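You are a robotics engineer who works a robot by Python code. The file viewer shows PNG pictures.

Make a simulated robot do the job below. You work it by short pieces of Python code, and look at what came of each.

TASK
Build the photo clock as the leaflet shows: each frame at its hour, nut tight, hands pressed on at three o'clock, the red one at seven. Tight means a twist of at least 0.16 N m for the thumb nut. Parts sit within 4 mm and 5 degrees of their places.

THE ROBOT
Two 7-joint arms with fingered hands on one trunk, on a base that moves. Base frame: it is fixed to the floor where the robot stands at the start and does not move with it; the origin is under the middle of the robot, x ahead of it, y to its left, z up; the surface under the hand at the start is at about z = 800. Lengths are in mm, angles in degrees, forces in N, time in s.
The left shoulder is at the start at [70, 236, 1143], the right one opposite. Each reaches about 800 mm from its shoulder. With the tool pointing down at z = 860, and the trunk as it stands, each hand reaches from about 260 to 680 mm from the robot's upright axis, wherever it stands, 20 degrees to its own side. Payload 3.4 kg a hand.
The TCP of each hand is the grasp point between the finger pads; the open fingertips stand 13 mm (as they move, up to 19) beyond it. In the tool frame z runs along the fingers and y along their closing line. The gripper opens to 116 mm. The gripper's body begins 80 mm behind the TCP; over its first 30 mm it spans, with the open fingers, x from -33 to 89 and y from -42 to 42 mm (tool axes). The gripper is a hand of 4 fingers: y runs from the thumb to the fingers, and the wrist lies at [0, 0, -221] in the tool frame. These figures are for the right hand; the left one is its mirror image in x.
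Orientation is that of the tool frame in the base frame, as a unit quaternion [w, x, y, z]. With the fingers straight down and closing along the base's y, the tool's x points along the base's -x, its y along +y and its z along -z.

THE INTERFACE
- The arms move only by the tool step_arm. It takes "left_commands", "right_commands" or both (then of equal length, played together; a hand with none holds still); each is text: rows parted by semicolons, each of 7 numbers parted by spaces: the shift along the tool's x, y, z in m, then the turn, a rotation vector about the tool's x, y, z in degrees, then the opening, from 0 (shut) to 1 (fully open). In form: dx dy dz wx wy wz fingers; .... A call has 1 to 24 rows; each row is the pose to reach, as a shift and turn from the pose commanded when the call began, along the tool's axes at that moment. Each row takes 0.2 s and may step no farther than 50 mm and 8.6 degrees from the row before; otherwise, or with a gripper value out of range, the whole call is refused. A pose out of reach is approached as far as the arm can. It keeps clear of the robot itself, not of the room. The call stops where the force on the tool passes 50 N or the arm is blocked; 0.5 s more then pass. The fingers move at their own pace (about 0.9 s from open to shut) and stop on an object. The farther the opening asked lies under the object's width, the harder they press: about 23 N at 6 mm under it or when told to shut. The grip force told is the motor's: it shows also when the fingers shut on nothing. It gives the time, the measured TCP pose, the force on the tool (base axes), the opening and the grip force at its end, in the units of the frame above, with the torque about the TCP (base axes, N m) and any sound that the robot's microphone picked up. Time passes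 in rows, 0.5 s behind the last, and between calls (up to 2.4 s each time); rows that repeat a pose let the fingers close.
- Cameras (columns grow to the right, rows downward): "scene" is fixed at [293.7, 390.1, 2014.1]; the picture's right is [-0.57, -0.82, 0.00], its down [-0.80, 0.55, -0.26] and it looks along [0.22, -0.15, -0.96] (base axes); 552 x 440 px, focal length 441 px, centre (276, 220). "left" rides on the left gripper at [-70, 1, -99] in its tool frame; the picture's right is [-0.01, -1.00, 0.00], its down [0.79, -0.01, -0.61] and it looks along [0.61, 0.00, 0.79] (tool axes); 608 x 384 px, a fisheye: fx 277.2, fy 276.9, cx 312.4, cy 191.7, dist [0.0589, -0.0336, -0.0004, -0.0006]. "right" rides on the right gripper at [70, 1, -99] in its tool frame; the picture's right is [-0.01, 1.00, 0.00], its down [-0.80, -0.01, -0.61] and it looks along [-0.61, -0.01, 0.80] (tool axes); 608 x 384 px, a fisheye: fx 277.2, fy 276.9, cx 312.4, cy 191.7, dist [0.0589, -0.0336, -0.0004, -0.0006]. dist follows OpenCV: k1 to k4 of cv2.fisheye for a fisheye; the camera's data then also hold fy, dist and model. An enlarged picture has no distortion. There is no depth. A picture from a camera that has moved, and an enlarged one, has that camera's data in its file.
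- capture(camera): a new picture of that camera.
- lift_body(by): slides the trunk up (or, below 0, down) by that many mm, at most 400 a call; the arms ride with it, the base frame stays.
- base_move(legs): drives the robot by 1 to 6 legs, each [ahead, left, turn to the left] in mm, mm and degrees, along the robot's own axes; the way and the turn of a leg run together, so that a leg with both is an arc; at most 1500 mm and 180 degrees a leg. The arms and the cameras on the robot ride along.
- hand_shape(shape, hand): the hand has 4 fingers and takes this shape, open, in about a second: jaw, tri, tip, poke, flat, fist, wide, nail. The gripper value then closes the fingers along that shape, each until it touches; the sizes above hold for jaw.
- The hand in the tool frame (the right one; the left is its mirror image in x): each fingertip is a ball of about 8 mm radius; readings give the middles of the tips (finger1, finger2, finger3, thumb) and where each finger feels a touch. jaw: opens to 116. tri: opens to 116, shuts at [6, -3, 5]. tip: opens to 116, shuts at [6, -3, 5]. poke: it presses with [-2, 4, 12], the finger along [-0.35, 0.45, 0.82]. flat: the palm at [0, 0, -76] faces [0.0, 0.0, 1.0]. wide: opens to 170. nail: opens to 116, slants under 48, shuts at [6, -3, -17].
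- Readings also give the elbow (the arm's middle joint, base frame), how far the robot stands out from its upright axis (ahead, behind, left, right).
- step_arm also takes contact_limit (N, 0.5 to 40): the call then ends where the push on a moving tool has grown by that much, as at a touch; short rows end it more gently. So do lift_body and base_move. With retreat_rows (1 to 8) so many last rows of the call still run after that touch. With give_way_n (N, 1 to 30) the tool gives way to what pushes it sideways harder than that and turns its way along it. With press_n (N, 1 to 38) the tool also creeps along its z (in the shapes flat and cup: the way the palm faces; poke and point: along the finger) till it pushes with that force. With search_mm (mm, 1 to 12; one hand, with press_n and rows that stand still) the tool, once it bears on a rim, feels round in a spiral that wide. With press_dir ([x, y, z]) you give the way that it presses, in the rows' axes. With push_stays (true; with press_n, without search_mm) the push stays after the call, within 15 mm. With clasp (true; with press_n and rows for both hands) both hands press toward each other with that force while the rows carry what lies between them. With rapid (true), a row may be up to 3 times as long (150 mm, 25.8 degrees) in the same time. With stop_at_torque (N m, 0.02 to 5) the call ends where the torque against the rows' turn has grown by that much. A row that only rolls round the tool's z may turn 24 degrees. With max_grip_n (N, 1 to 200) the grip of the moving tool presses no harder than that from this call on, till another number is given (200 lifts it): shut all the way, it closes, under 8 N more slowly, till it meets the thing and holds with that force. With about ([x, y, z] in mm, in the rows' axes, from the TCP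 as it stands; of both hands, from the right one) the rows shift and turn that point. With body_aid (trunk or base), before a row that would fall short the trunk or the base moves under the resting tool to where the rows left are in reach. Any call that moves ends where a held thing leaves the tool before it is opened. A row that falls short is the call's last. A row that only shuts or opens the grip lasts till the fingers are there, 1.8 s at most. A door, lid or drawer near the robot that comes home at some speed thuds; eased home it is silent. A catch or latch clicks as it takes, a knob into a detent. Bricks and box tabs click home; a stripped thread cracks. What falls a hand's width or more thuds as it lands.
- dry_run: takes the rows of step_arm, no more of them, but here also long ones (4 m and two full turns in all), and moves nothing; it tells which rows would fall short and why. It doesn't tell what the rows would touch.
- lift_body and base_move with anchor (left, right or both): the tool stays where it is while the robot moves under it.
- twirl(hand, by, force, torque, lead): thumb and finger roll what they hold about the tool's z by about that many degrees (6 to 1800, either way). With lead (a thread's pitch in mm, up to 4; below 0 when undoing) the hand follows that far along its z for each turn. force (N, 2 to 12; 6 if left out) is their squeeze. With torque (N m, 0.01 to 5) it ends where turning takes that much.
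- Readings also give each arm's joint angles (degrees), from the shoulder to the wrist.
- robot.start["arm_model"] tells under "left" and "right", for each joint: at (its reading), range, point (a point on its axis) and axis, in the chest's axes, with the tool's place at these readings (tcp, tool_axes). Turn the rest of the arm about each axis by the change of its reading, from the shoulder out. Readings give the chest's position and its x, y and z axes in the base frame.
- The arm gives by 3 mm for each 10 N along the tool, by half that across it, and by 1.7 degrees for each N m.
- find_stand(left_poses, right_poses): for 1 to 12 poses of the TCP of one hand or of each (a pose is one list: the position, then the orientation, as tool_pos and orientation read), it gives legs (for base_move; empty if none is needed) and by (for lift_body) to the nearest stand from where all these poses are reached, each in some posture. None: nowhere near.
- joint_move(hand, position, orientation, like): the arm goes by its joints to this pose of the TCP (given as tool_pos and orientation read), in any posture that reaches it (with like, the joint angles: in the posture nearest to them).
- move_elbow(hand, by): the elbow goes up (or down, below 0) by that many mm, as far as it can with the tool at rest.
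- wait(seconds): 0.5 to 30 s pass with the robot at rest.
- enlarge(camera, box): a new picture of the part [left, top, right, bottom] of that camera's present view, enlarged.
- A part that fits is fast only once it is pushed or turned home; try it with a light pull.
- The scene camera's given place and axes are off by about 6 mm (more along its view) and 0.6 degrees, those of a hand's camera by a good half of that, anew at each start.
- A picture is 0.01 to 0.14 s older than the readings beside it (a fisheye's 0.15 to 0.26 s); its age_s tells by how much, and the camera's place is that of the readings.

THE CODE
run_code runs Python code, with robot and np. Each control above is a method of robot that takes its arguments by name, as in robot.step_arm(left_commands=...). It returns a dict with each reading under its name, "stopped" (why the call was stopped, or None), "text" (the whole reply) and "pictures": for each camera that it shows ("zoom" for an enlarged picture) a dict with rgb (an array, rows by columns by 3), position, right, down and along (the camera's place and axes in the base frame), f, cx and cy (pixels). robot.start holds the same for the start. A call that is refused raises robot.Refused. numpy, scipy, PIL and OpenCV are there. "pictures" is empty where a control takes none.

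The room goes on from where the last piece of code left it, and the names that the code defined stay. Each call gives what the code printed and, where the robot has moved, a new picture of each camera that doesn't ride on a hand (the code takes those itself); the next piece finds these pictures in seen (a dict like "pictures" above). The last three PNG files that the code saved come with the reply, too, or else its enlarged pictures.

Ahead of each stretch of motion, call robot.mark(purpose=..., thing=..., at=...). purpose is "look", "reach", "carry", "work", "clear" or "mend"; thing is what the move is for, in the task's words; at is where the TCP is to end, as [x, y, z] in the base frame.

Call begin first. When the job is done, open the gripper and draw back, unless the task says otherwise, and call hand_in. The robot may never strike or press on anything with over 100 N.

Request:
begin()

```text
The code runs in /workdir/runs/start0.
t: 0.0
left_tool_pos: [385.9, 360.5, 1106.4]
left_orientation: [0.0, 0.0, 1.0, 0.0]
left_contact_force: [-0.3, -0.3, 0.5]
left_ft_torque: [0.0, 0.05, 0.0]
left_gripper_width: 115.9
left_grasp_force: 0.0
left_shape: jaw
left_fingertips: [[-19.6, 66.2, 5.5], [18.5, 66.2, 4.6], [19.5, -66.0, 5.2], [-18.8, -65.7, 5.0]]
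left_joint angles: [-2.2, 119.1, 20.5, 108.7, 123.3, -95.7, 116.4]
left_elbow: [103.0, 469.8, 1283.7]
right_tool_pos: [454.5, -33.9, 1118.1]
right_orientation: [-0.001, 0.0, 1.0, -0.001]
right_contact_force: [-0.7, -0.2, 0.0]
right_ft_torque: [0.03, -0.05, -0.01]
right_gripper_width: 115.8
right_grasp_force: 0.0
right_shape: jaw
right_fingertips: [[19.0, 66.7, 5.0], [-18.3, 65.8, 4.9], [-18.5, -65.9, 5.1], [18.4, -66.4, 3.8]]
right_joint angles: [101.6, 15.2, -68.8, 81.8, 98.4, -115.2, -19.5]
right_elbow: [332.2, -283.4, 1205.9]
trunk travel left (down, up): [-650.0, 290.0]
robot x, y, heading: [-1.2, 1.4, -0.0]
stands out: [499.0, 263.0, 547.0, 353.0]
chest position: [2.9, 1.1, 1143.2]
chest axes: [[1.0, 0.0, -0.0025], [0.0, 1.0, -0.0012], [0.0025, 0.0012, 1.0]]
at 0 s; pictures: scene
```

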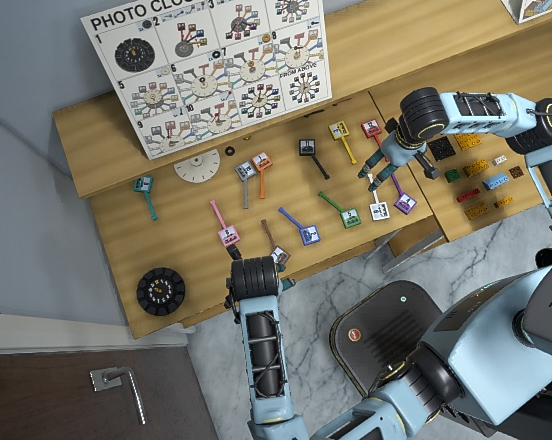

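```python
from PIL import Image
import cv2, json
print(robot.start.keys())
def save(p,name,scale=1):
    im=Image.fromarray(np.asarray(p['rgb']).astype(np.uint8))
    if scale!=1: im=im.resize((int(im.width*scale),int(im.height*scale)),Image.LANCZOS)
    im.save(name)
r=robot.enlarge(camera='scene',box=[75,0,335,170])
print(r['text']); print({k:v for k,v in r['pictures']['zoom'].items() if k!='rgb'}, r['pictures']['zoom']['rgb'].shape)
save(r['pictures']['zoom'],'a.png')
r=robot.capture(camera='left'); save(r['pictures']['left'],'l.png',1.5); print({k:v for k,v in r['pictures']['left'].items() if k!='rgb'})
r=robot.capture(camera='right'); save(r['pictures']['right'],'r.png',1.5)
print(robot.start['arm_model'])
```

```text
dict_keys(['stopped', 'text', 't', 'left_tool_pos', 'left_orientation', 'left_contact_force', 'left_ft_torque', 'left_gripper_width', 'left_grasp_force', 'left_shape', 'left_fingertips', 'left_joint angles', 'left_elbow', 'right_tool_pos', 'right_orientation', 'right_contact_force', 'right_ft_torque', 'right_gripper_width', 'right_grasp_force', 'right_shape', 'right_fingertips', 'right_joint angles', 'right_elbow', 'trunk travel left (down, up)', 'robot x, y, heading', 'stands out', 'chest position', 'chest axes', 'pictures', 'arm_model'])
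2.12 times; it has an f, cx and cy of its own
{'position': array([ 293.7,  390.1, 2014.1]), 'right': array([-0.5653, -0.8249,  0.    ]), 'down': array([-0.7956,  0.5453, -0.264 ]), 'along': array([ 0.2178, -0.1492, -0.9645]), 'f': 936.3, 'cx': 426.7, 'cy': 467.1, 'age_s': 0.085} (440, 552, 3)
{'position': array([ 455.5,  360.5, 1205.4]), 'right': array([ 0.01  , -1.    ,  0.0024]), 'down': array([-0.795 , -0.0065,  0.6065]), 'along': array([-0.6065, -0.0079, -0.795 ]), 'f': 277.2, 'cx': 312.4, 'cy': 191.7, 'fy': 276.9, 'dist': array([ 0.0589, -0.0336, -0.0004, -0.0006]), 'model': 'fisheye', 'age_s': 0.251}
{'left': {'at': [-2.18, 119.09, 20.51, 108.71, 123.28, -95.67, 116.37], 'range': [[-66.0, 170.0], [-23.0, 147.0], [-147.0, 147.0], [2.0, 144.0], [-164.0, 164.0], [-115.0, 115.0], [-172.0, 172.0]], 'point': [[67.2, 167.8, 0.5], [67.2, 234.7, 0.5], [68.6, 306.4, 40.5], [99.1, 468.7, 141.5], [194.8, 447.9, 167.1], [378.7, 356.7, 188.2], [379.0, 356.8, 133.2]], 'axis': [[0.0, -1.0, -0.0012], [0.9994, 0.0, -0.0356], [-0.0173, -0.8733, -0.4869], [0.3211, 0.4563, -0.8299], [-0.8913, 0.4419, -0.1019], [-0.4439, -0.8961, -0.0032], [-0.0042, -0.0015, 1.0]], 'slides': [False, False, False, False, False, False, False], 'tcp': [379.7, 357.1, -33.2], 'tool_axes': [[-1.0, -0.0002, -0.0042], [-0.0002, 1.0, 0.0015], [0.0042, 0.0015, -1.0]]}, 'right': {'at': [101.56, 15.21, -68.81, 81.76, 98.4, -115.22, -19.48], 'range': [[-66.0, 170.0], [-23.0, 147.0], [-147.0, 147.0], [2.0, 144.0], [-164.0, 164.0], [-115.0, 115.0], [-172.0, 172.0]], 'point': [[67.2, -170.5, 0.1], [67.2, -237.4, 0.0], [144.7, -259.0, 16.0], [330.4, -283.5, 65.0], [385.7, -211.9, 110.5], [447.6, -36.0, 198.9], [447.8, -35.9, 143.9]], 'axis': [[0.0, -1.0, -0.0012], [0.2028, 0.0012, -0.9792], [0.9449, -0.2626, 0.1954], [-0.2819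, -0.3498, 0.8934], [0.3001, 0.8523, 0.4284], [0.9427, -0.3336, 0.0034], [0.004, 0.0014, -1.0]], 'slides': [False, False, False, False, False, False, False], 'tcp': [448.5, -35.7, -22.5], 'tool_axes': [[-1.0, 0.0002, -0.004], [0.0002, 1.0, 0.0014], [0.004, 0.0014, -1.0]]}}
at 0 s; pictures: a.png, l.png, r.png
```

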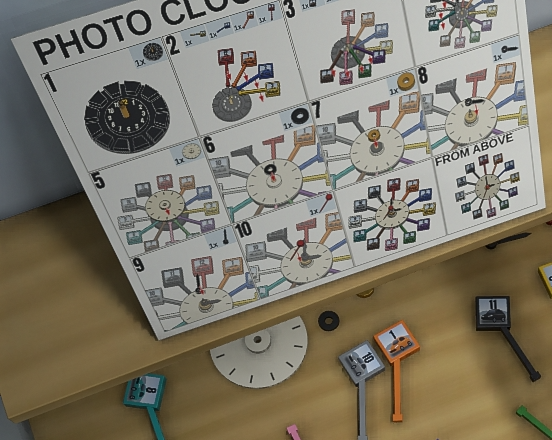

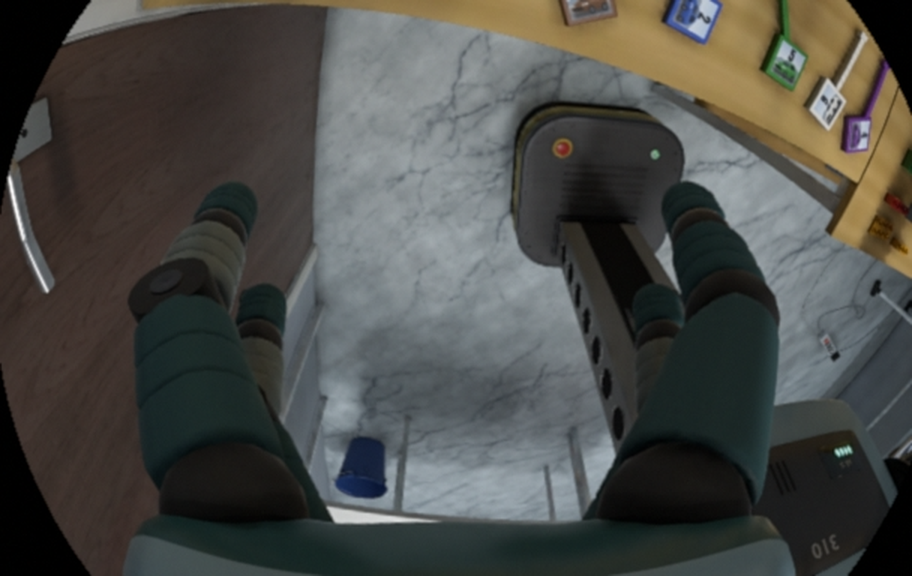

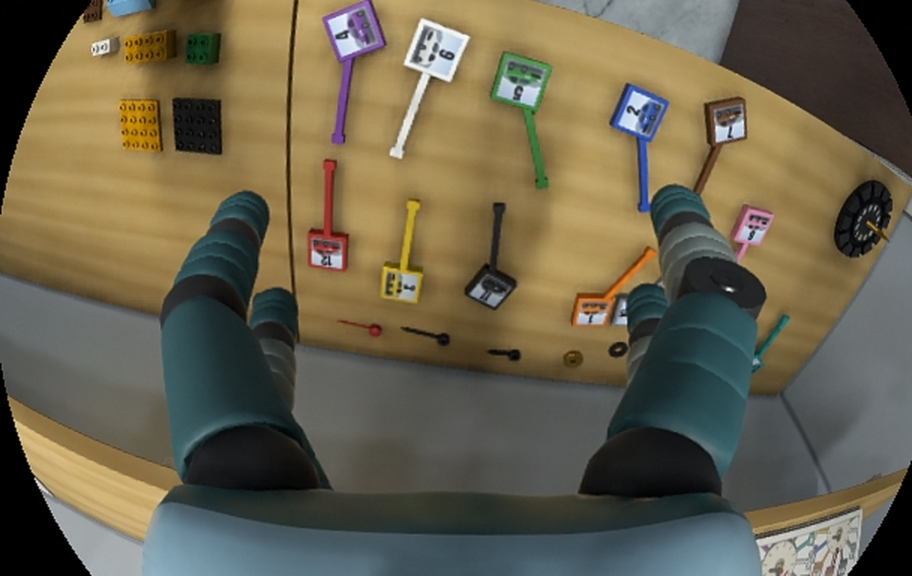

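```python
def zoom(cam,box,name,scale=2):
    r=robot.enlarge(camera=cam,box=box); p=r['pictures']['zoom']; save(p,name,scale); return p
zoom('scene',[90,5,190,85],'a.png')
zoom('scene',[150,0,250,80],'b.png')
zoom('scene',[230,0,330,80],'c.png')
```

```text
at 0 s; pictures: a.png, b.png, c.png
```

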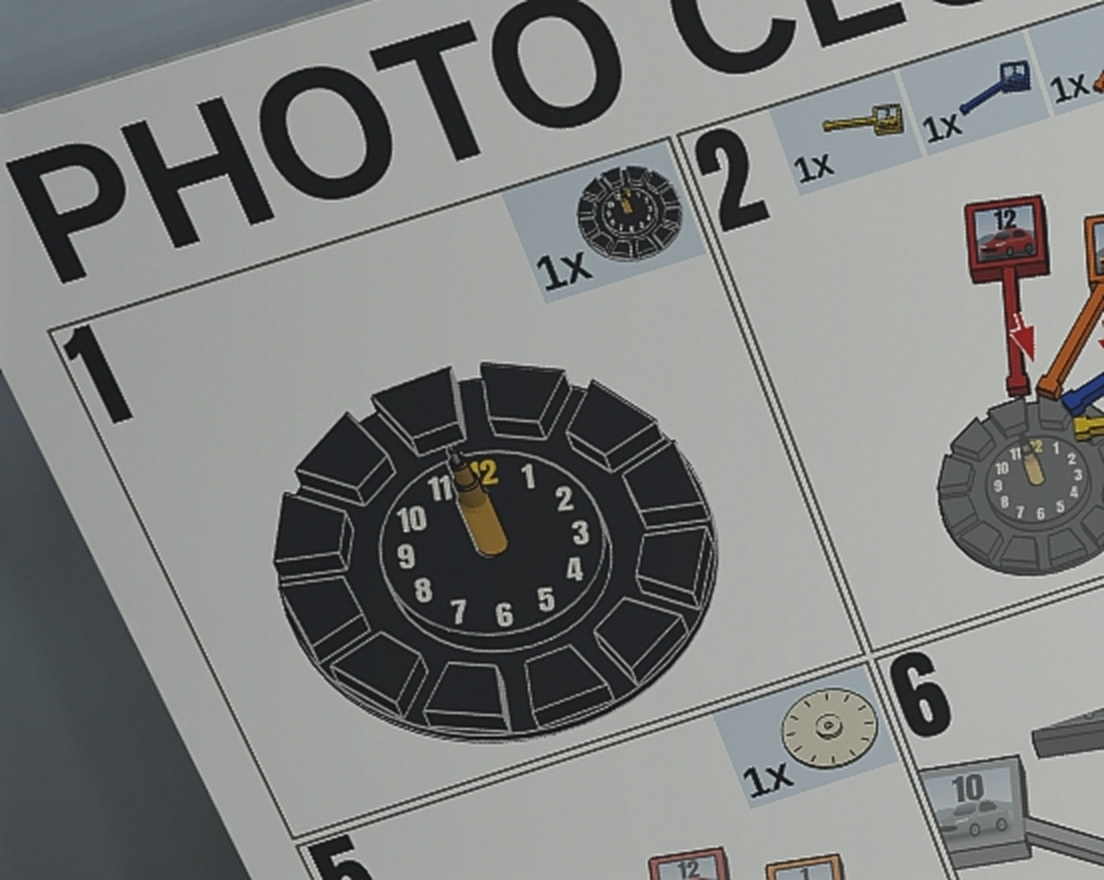

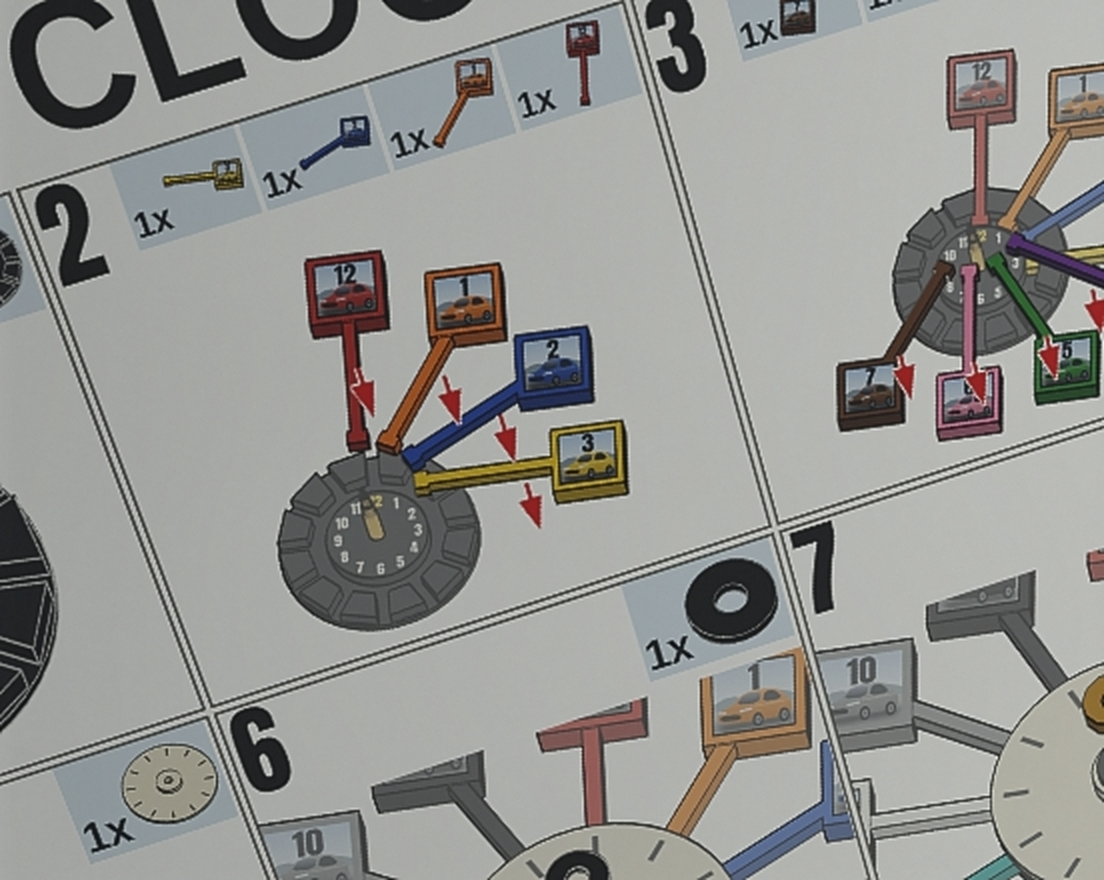

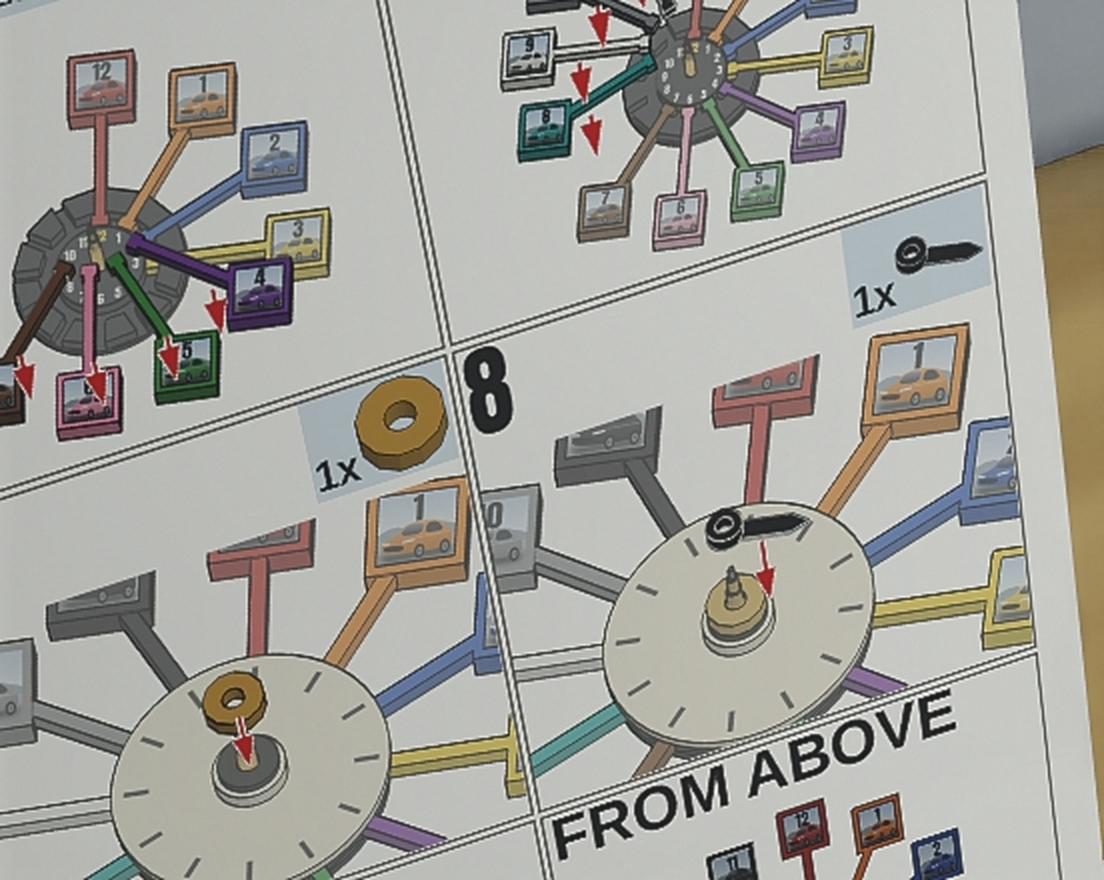

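```python
zoom('scene',[115,60,215,140],'a.png')
zoom('scene',[135,90,235,170],'b.png')
zoom('scene',[230,40,330,120],'c.png')
```

```text
at 0 s; pictures: a.png, b.png, c.png
```

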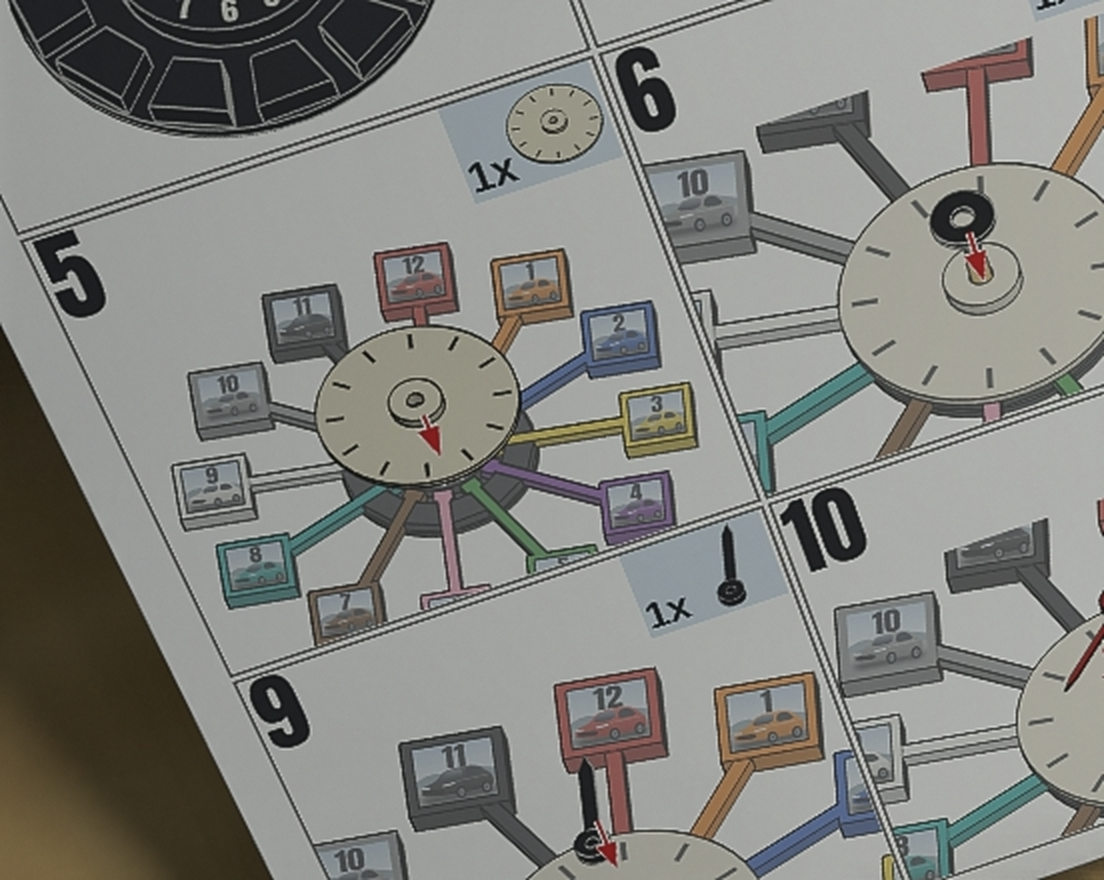

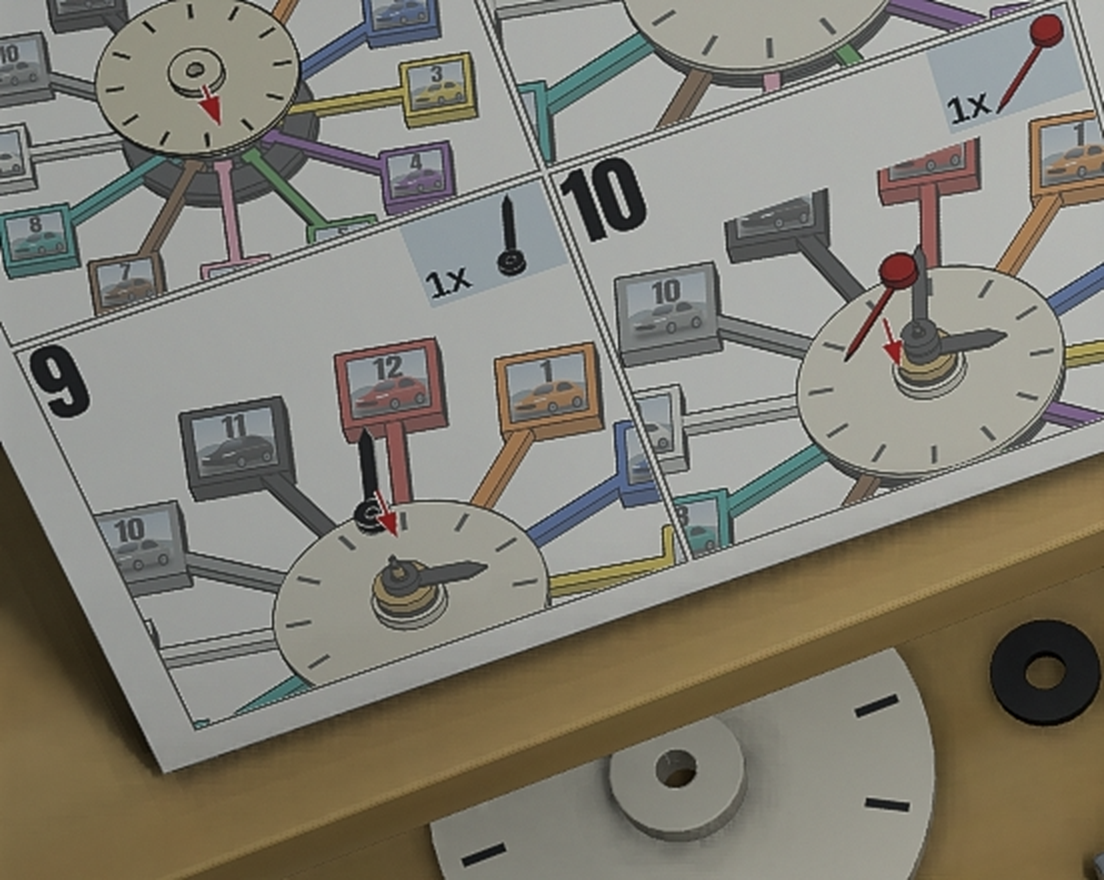

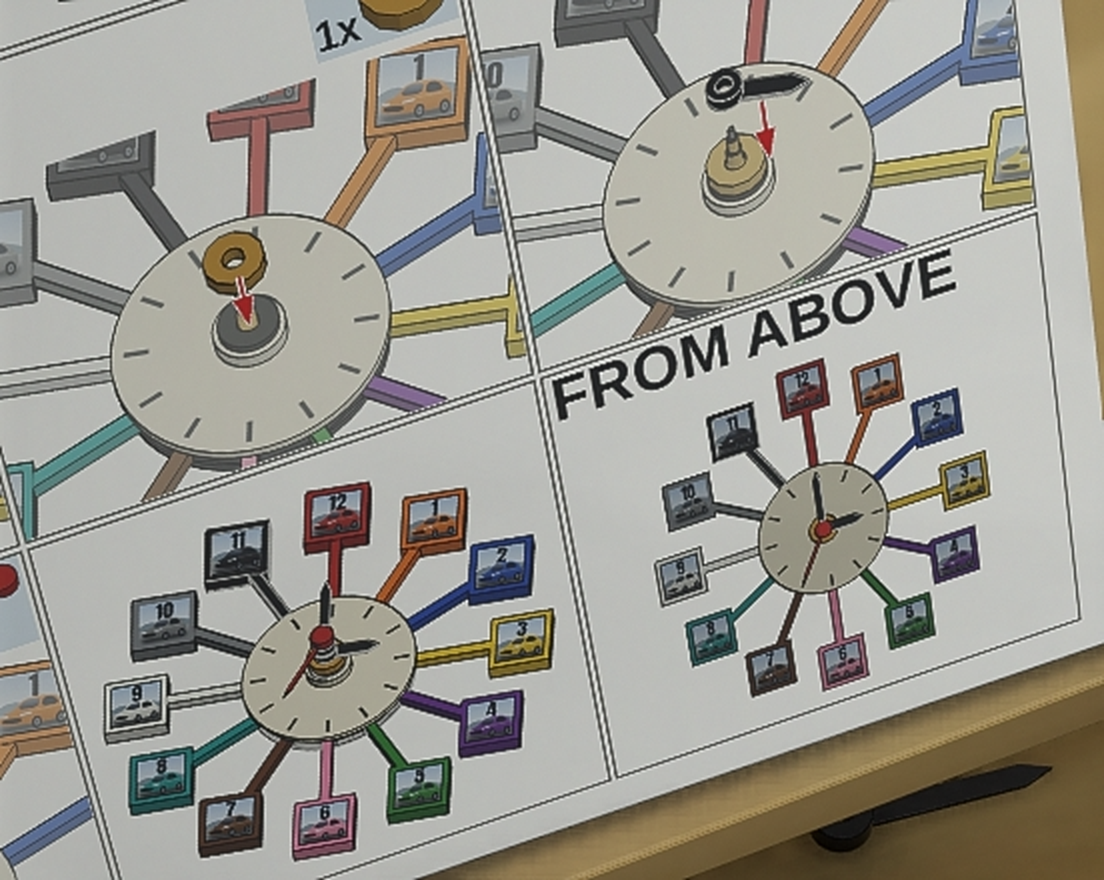

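```python
pb=zoom('scene',[115,252,207,326],'a.png')
zoom('scene',[120,135,300,275],'b.png')
zoom('scene',[260,105,440,255],'c.png')
```

```text
at 0 s; pictures: a.png, b.png, c.png
```

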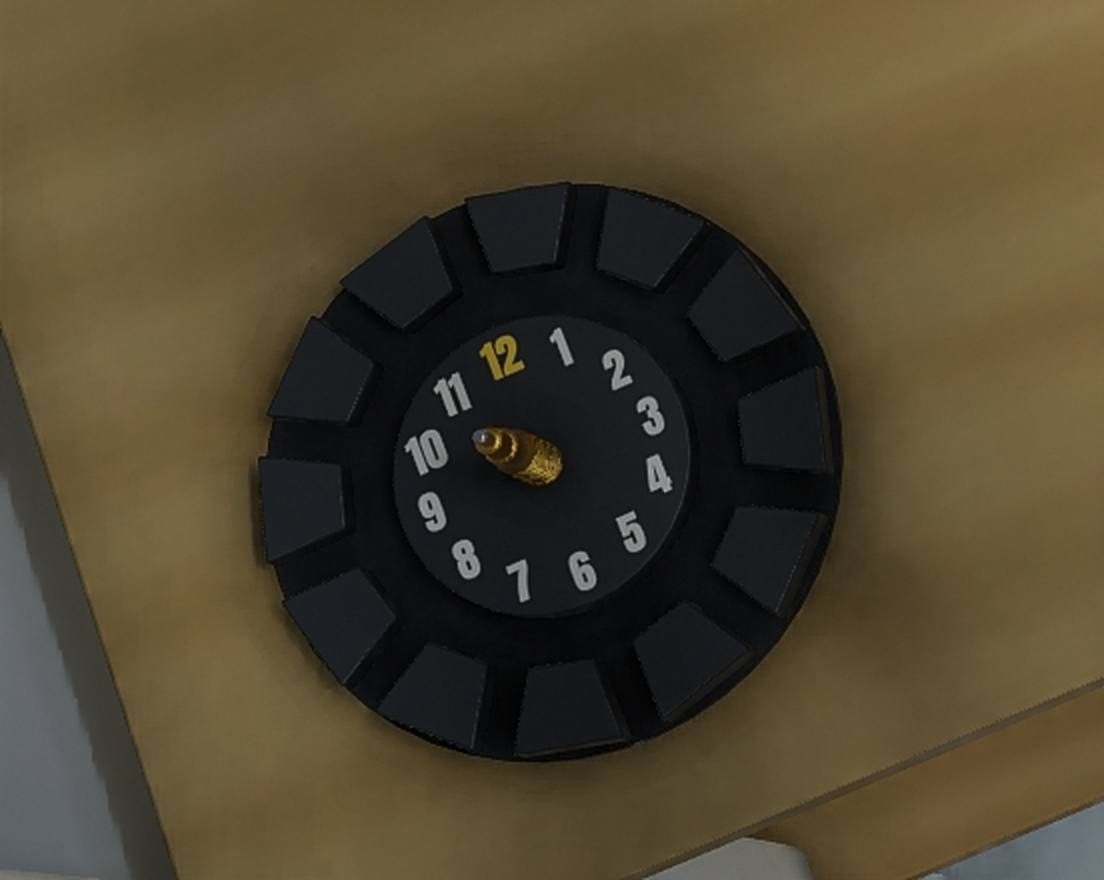

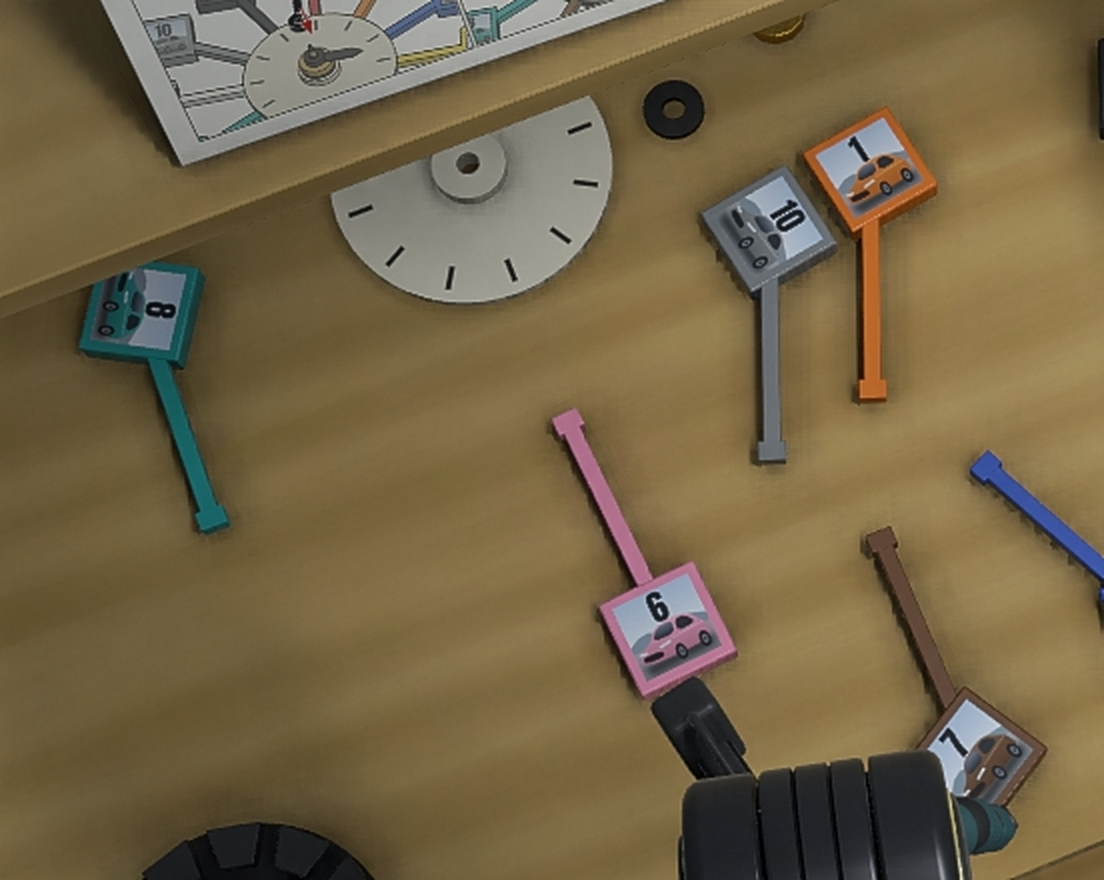

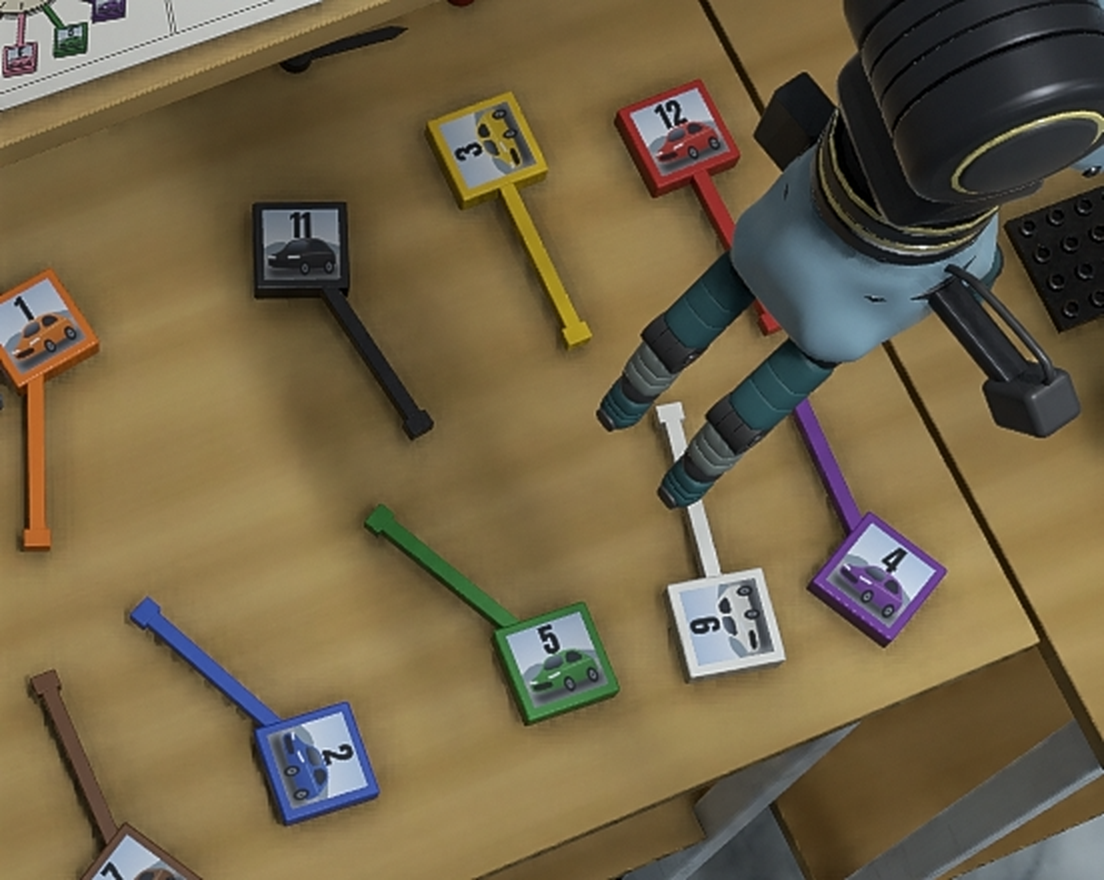

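```python
from scipy.spatial.transform import Rotation as Rot
def ray(p,u,v):
    x=(u-p['cx'])/p['f']; y=(v-p['cy'])/p.get('fy',p['f'])
    if p.get('model')=='fisheye':
        k=p['dist']; rd=np.hypot(x,y); th=rd
        for i in range(20):
            f=th*(1+k[0]*th**2+k[1]*th**4+k[2]*th**6+k[3]*th**8)-rd
            df=1+3*k[0]*th**2+5*k[1]*th**4+7*k[2]*th**6+9*k[3]*th**8
            th-=f/df
        s=np.sin(th)/max(rd,1e-9)
        d=x*s*np.array(p['right'])+y*s*np.array(p['down'])+np.cos(th)*np.array(p['along'])
    else:
        d=x*np.array(p['right'])+y*np.array(p['down'])+np.array(p['along'])
    return np.array(p['position'],float),d/np.linalg.norm(d)
def hit(p,u,v,z):
    o,d=ray(p,u,v); return o+d*(z-o[2])/d[2]
def proj(p,P):
    P=np.asarray(P,float); q=P-np.array(p['position'])
    x=q@np.array(p['right']); y=q@np.array(p['down']); z=q@np.array(p['along'])
    if p.get('model')=='fisheye':
        k=p['dist']; r=np.hypot(x,y); th=np.arctan2(r,z)
        rd=th*(1+k[0]*th**2+k[1]*th**4+k[2]*th**6+k[3]*th**8)
        s=rd/np.maximum(r,1e-9); s=np.where(th>1.45,1e3,s)
        return np.stack([p['cx']+p['f']*x*s,p['cy']+p['fy']*y*s],-1)
    return np.stack([p['cx']+p['f']*x/z,p['cy']+p.get('fy',p['f'])*y/z],-1)
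def tri(obs):
    A=np.zeros((3,3));b=np.zeros(3)
    for p,u,v in obs:
        o,d=ray(p,u,v); M=np.eye(3)-np.outer(d,d); A+=M; b+=M@o
    X=np.linalg.solve(A,b)
    return X,[float(np.linalg.norm(np.cross(X-ray(p,u,v)[0],ray(p,u,v)[1]))) for p,u,v in obs]
def topview(p,z,x0,x1,y0,y1,s=2,grid=50,name=None,marks=None):
    # up = +x, left = +y
    H=int((x1-x0)*s);W=int((y1-y0)*s)
    X=x1-(np.arange(H)+0.5)/s; Y=y1-(np.arange(W)+0.5)/s
    P=np.stack([np.repeat(X[:,None],W,1),np.repeat(Y[None,:],H,0),np.full((H,W),z,float)],-1)
    uv=proj(p,P).astype(np.float32)
    im=cv2.remap(np.asarray(p['rgb']).astype(np.uint8),uv[...,0]-0.5*PIX,uv[...,1]-0.5*PIX,cv2.INTER_CUBIC)
    im=np.ascontiguousarray(im)
    if grid:
        ov=im.copy()
        for x in np.arange(np.ceil(x0/grid)*grid,x1,grid):
            r=int((x1-x)*s); cv2.line(ov,(0,r),(W,r),(255,255,255),1); cv2.putText(im,str(int(x)),(2,r-2),0,0.45,(255,255,0),1); cv2.putText(ov,str(int(x)),(2,r-2),0,0.45,(255,255,0),1)
        for y in np.arange(np.ceil(y0/grid)*grid,y1,grid):
            c=int((y1-y)*s); cv2.line(ov,(c,0),(c,H),(255,255,255),1); cv2.putText(im,str(int(y)),(c+2,12),0,0.45,(255,255,0),1); cv2.putText(ov,str(int(y)),(c+2,12),0,0.45,(255,255,0),1)
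        im=cv2.addWeighted(im,0.75,ov,0.25,0)
    if marks is not None:
        for m in marks:
            cv2.drawMarker(im,(int(round((y1-m[1])*s-0.5)),int(round((x1-m[0])*s-0.5))),(0,255,0),cv2.MARKER_CROSS,9,1)
    if name: Image.fromarray(im).save(name)
    return im
PIX=1  # continuous pixel coordinates: pixel i spans [i,i+1)
S0=robot.capture(camera='scene')['pictures']['scene']
print({k:v for k,v in S0.items() if k!='rgb'})
R0=robot.capture(camera='right')['pictures']['right']
L0=robot.capture(camera='left')['pictures']['left']
Z0=robot.enlarge(camera='scene',box=[60,50,460,369])['pictures']['zoom']
topview(Z0,800,250,850,-250,850,s=1.3,name='a.png')
topview(R0,800,250,850,-250,850,s=1.3,name='b.png')
```

```text
{'position': array([ 293.7,  390.1, 2014.1]), 'right': array([-0.5653, -0.8249,  0.    ]), 'down': array([-0.7956,  0.5453, -0.264 ]), 'along': array([ 0.2178, -0.1492, -0.9645]), 'f': 441.0, 'cx': 276.0, 'cy': 220.0, 'age_s': 0.085}
at 0 s; pictures: a.png, b.png
```

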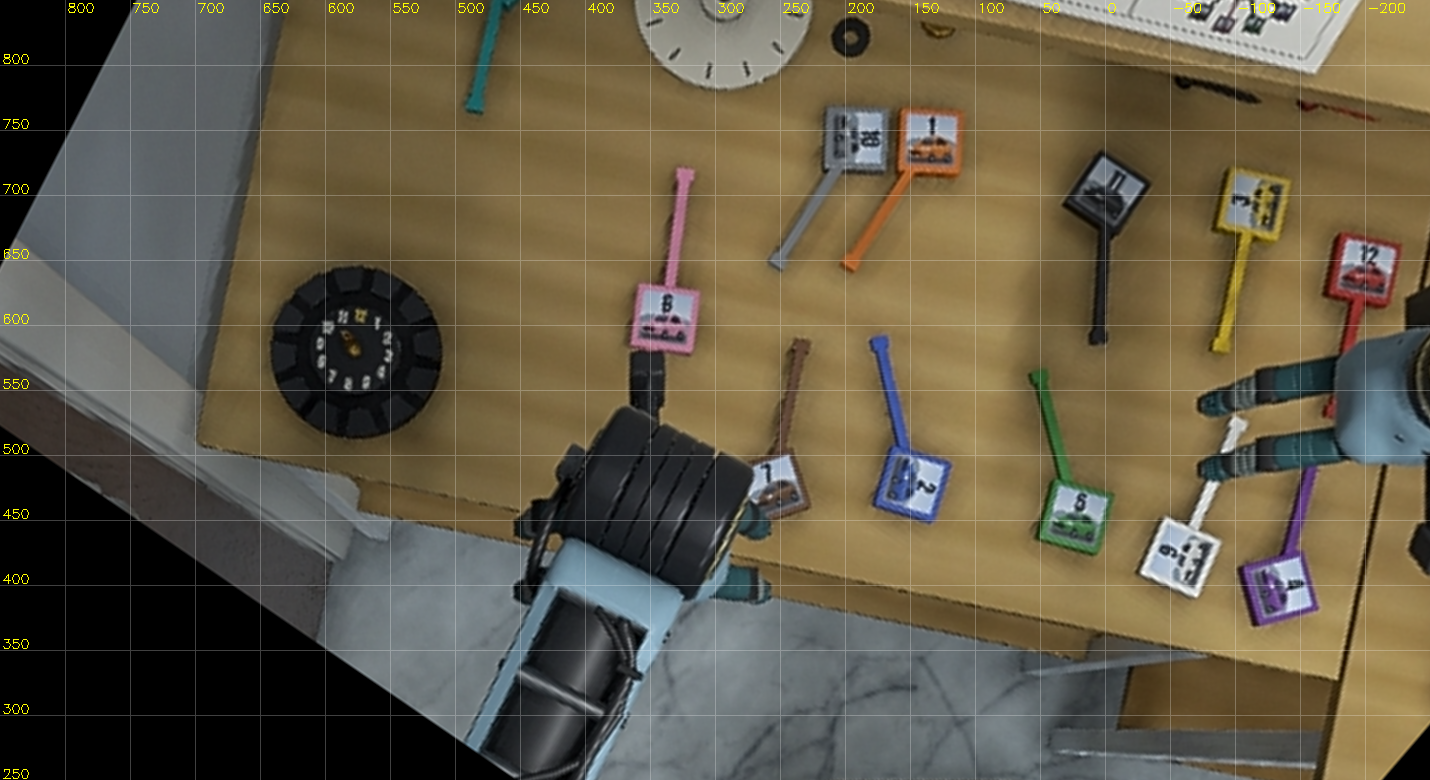

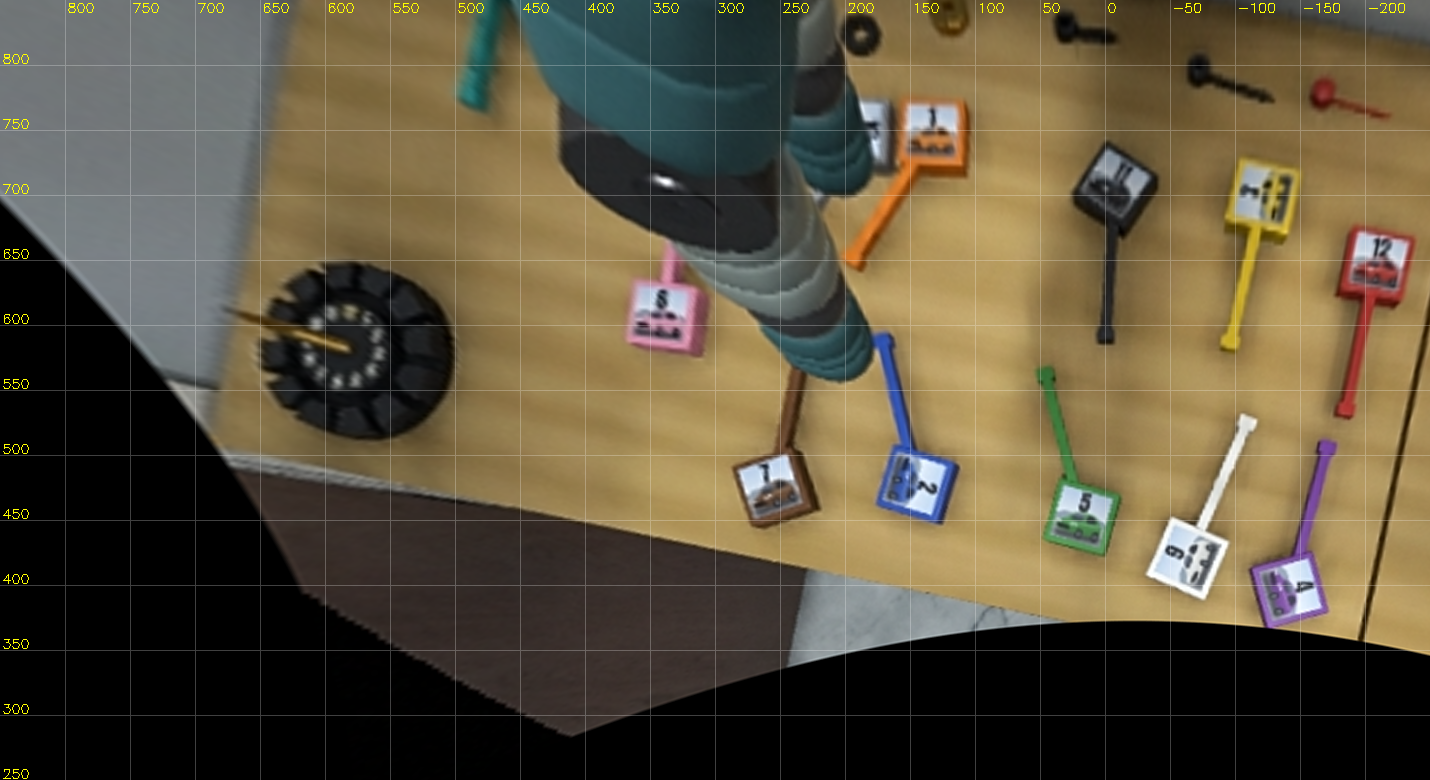

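```python
Rb=zoom('right',[526,112,608,178],'a.png')
Rp=zoom('right',[440,60,540,180],'b.png')
Rs=zoom('right',[210,180,440,280],'c.png')
for p in (Rb,Rp,Rs): print({k:v for k,v in p.items() if k!='rgb'},p['rgb'].shape)
```

```text
{'position': array([ 383.9,  -32.5, 1219.1]), 'right': array([ 1.01e-02,  1.00e+00, -3.00e-04]), 'down': array([ 0.7955, -0.0079,  0.606 ]), 'along': array([ 0.6059, -0.0064, -0.7955]), 'f': 695.4, 'cx': -653.5, 'cy': 495.0, 'age_s': 0.212} (608, 608, 3)
{'position': array([ 383.9,  -32.5, 1219.1]), 'right': array([ 1.01e-02,  1.00e+00, -3.00e-04]), 'down': array([ 0.7955, -0.0079,  0.606 ]), 'along': array([ 0.6059, -0.0064, -0.7955]), 'f': 922.1, 'cx': -451.8, 'cy': 631.5, 'age_s': 0.212} (608, 608, 3)
{'position': array([ 383.9,  -32.5, 1219.1]), 'right': array([ 1.01e-02,  1.00e+00, -3.00e-04]), 'down': array([ 0.7955, -0.0079,  0.606 ]), 'along': array([ 0.6059, -0.0064, -0.7955]), 'f': 673.9, 'cx': 266.9, 'cy': 200.9, 'age_s': 0.212} (608, 608, 3)
at 0 s; pictures: a.png, b.png, c.png
```

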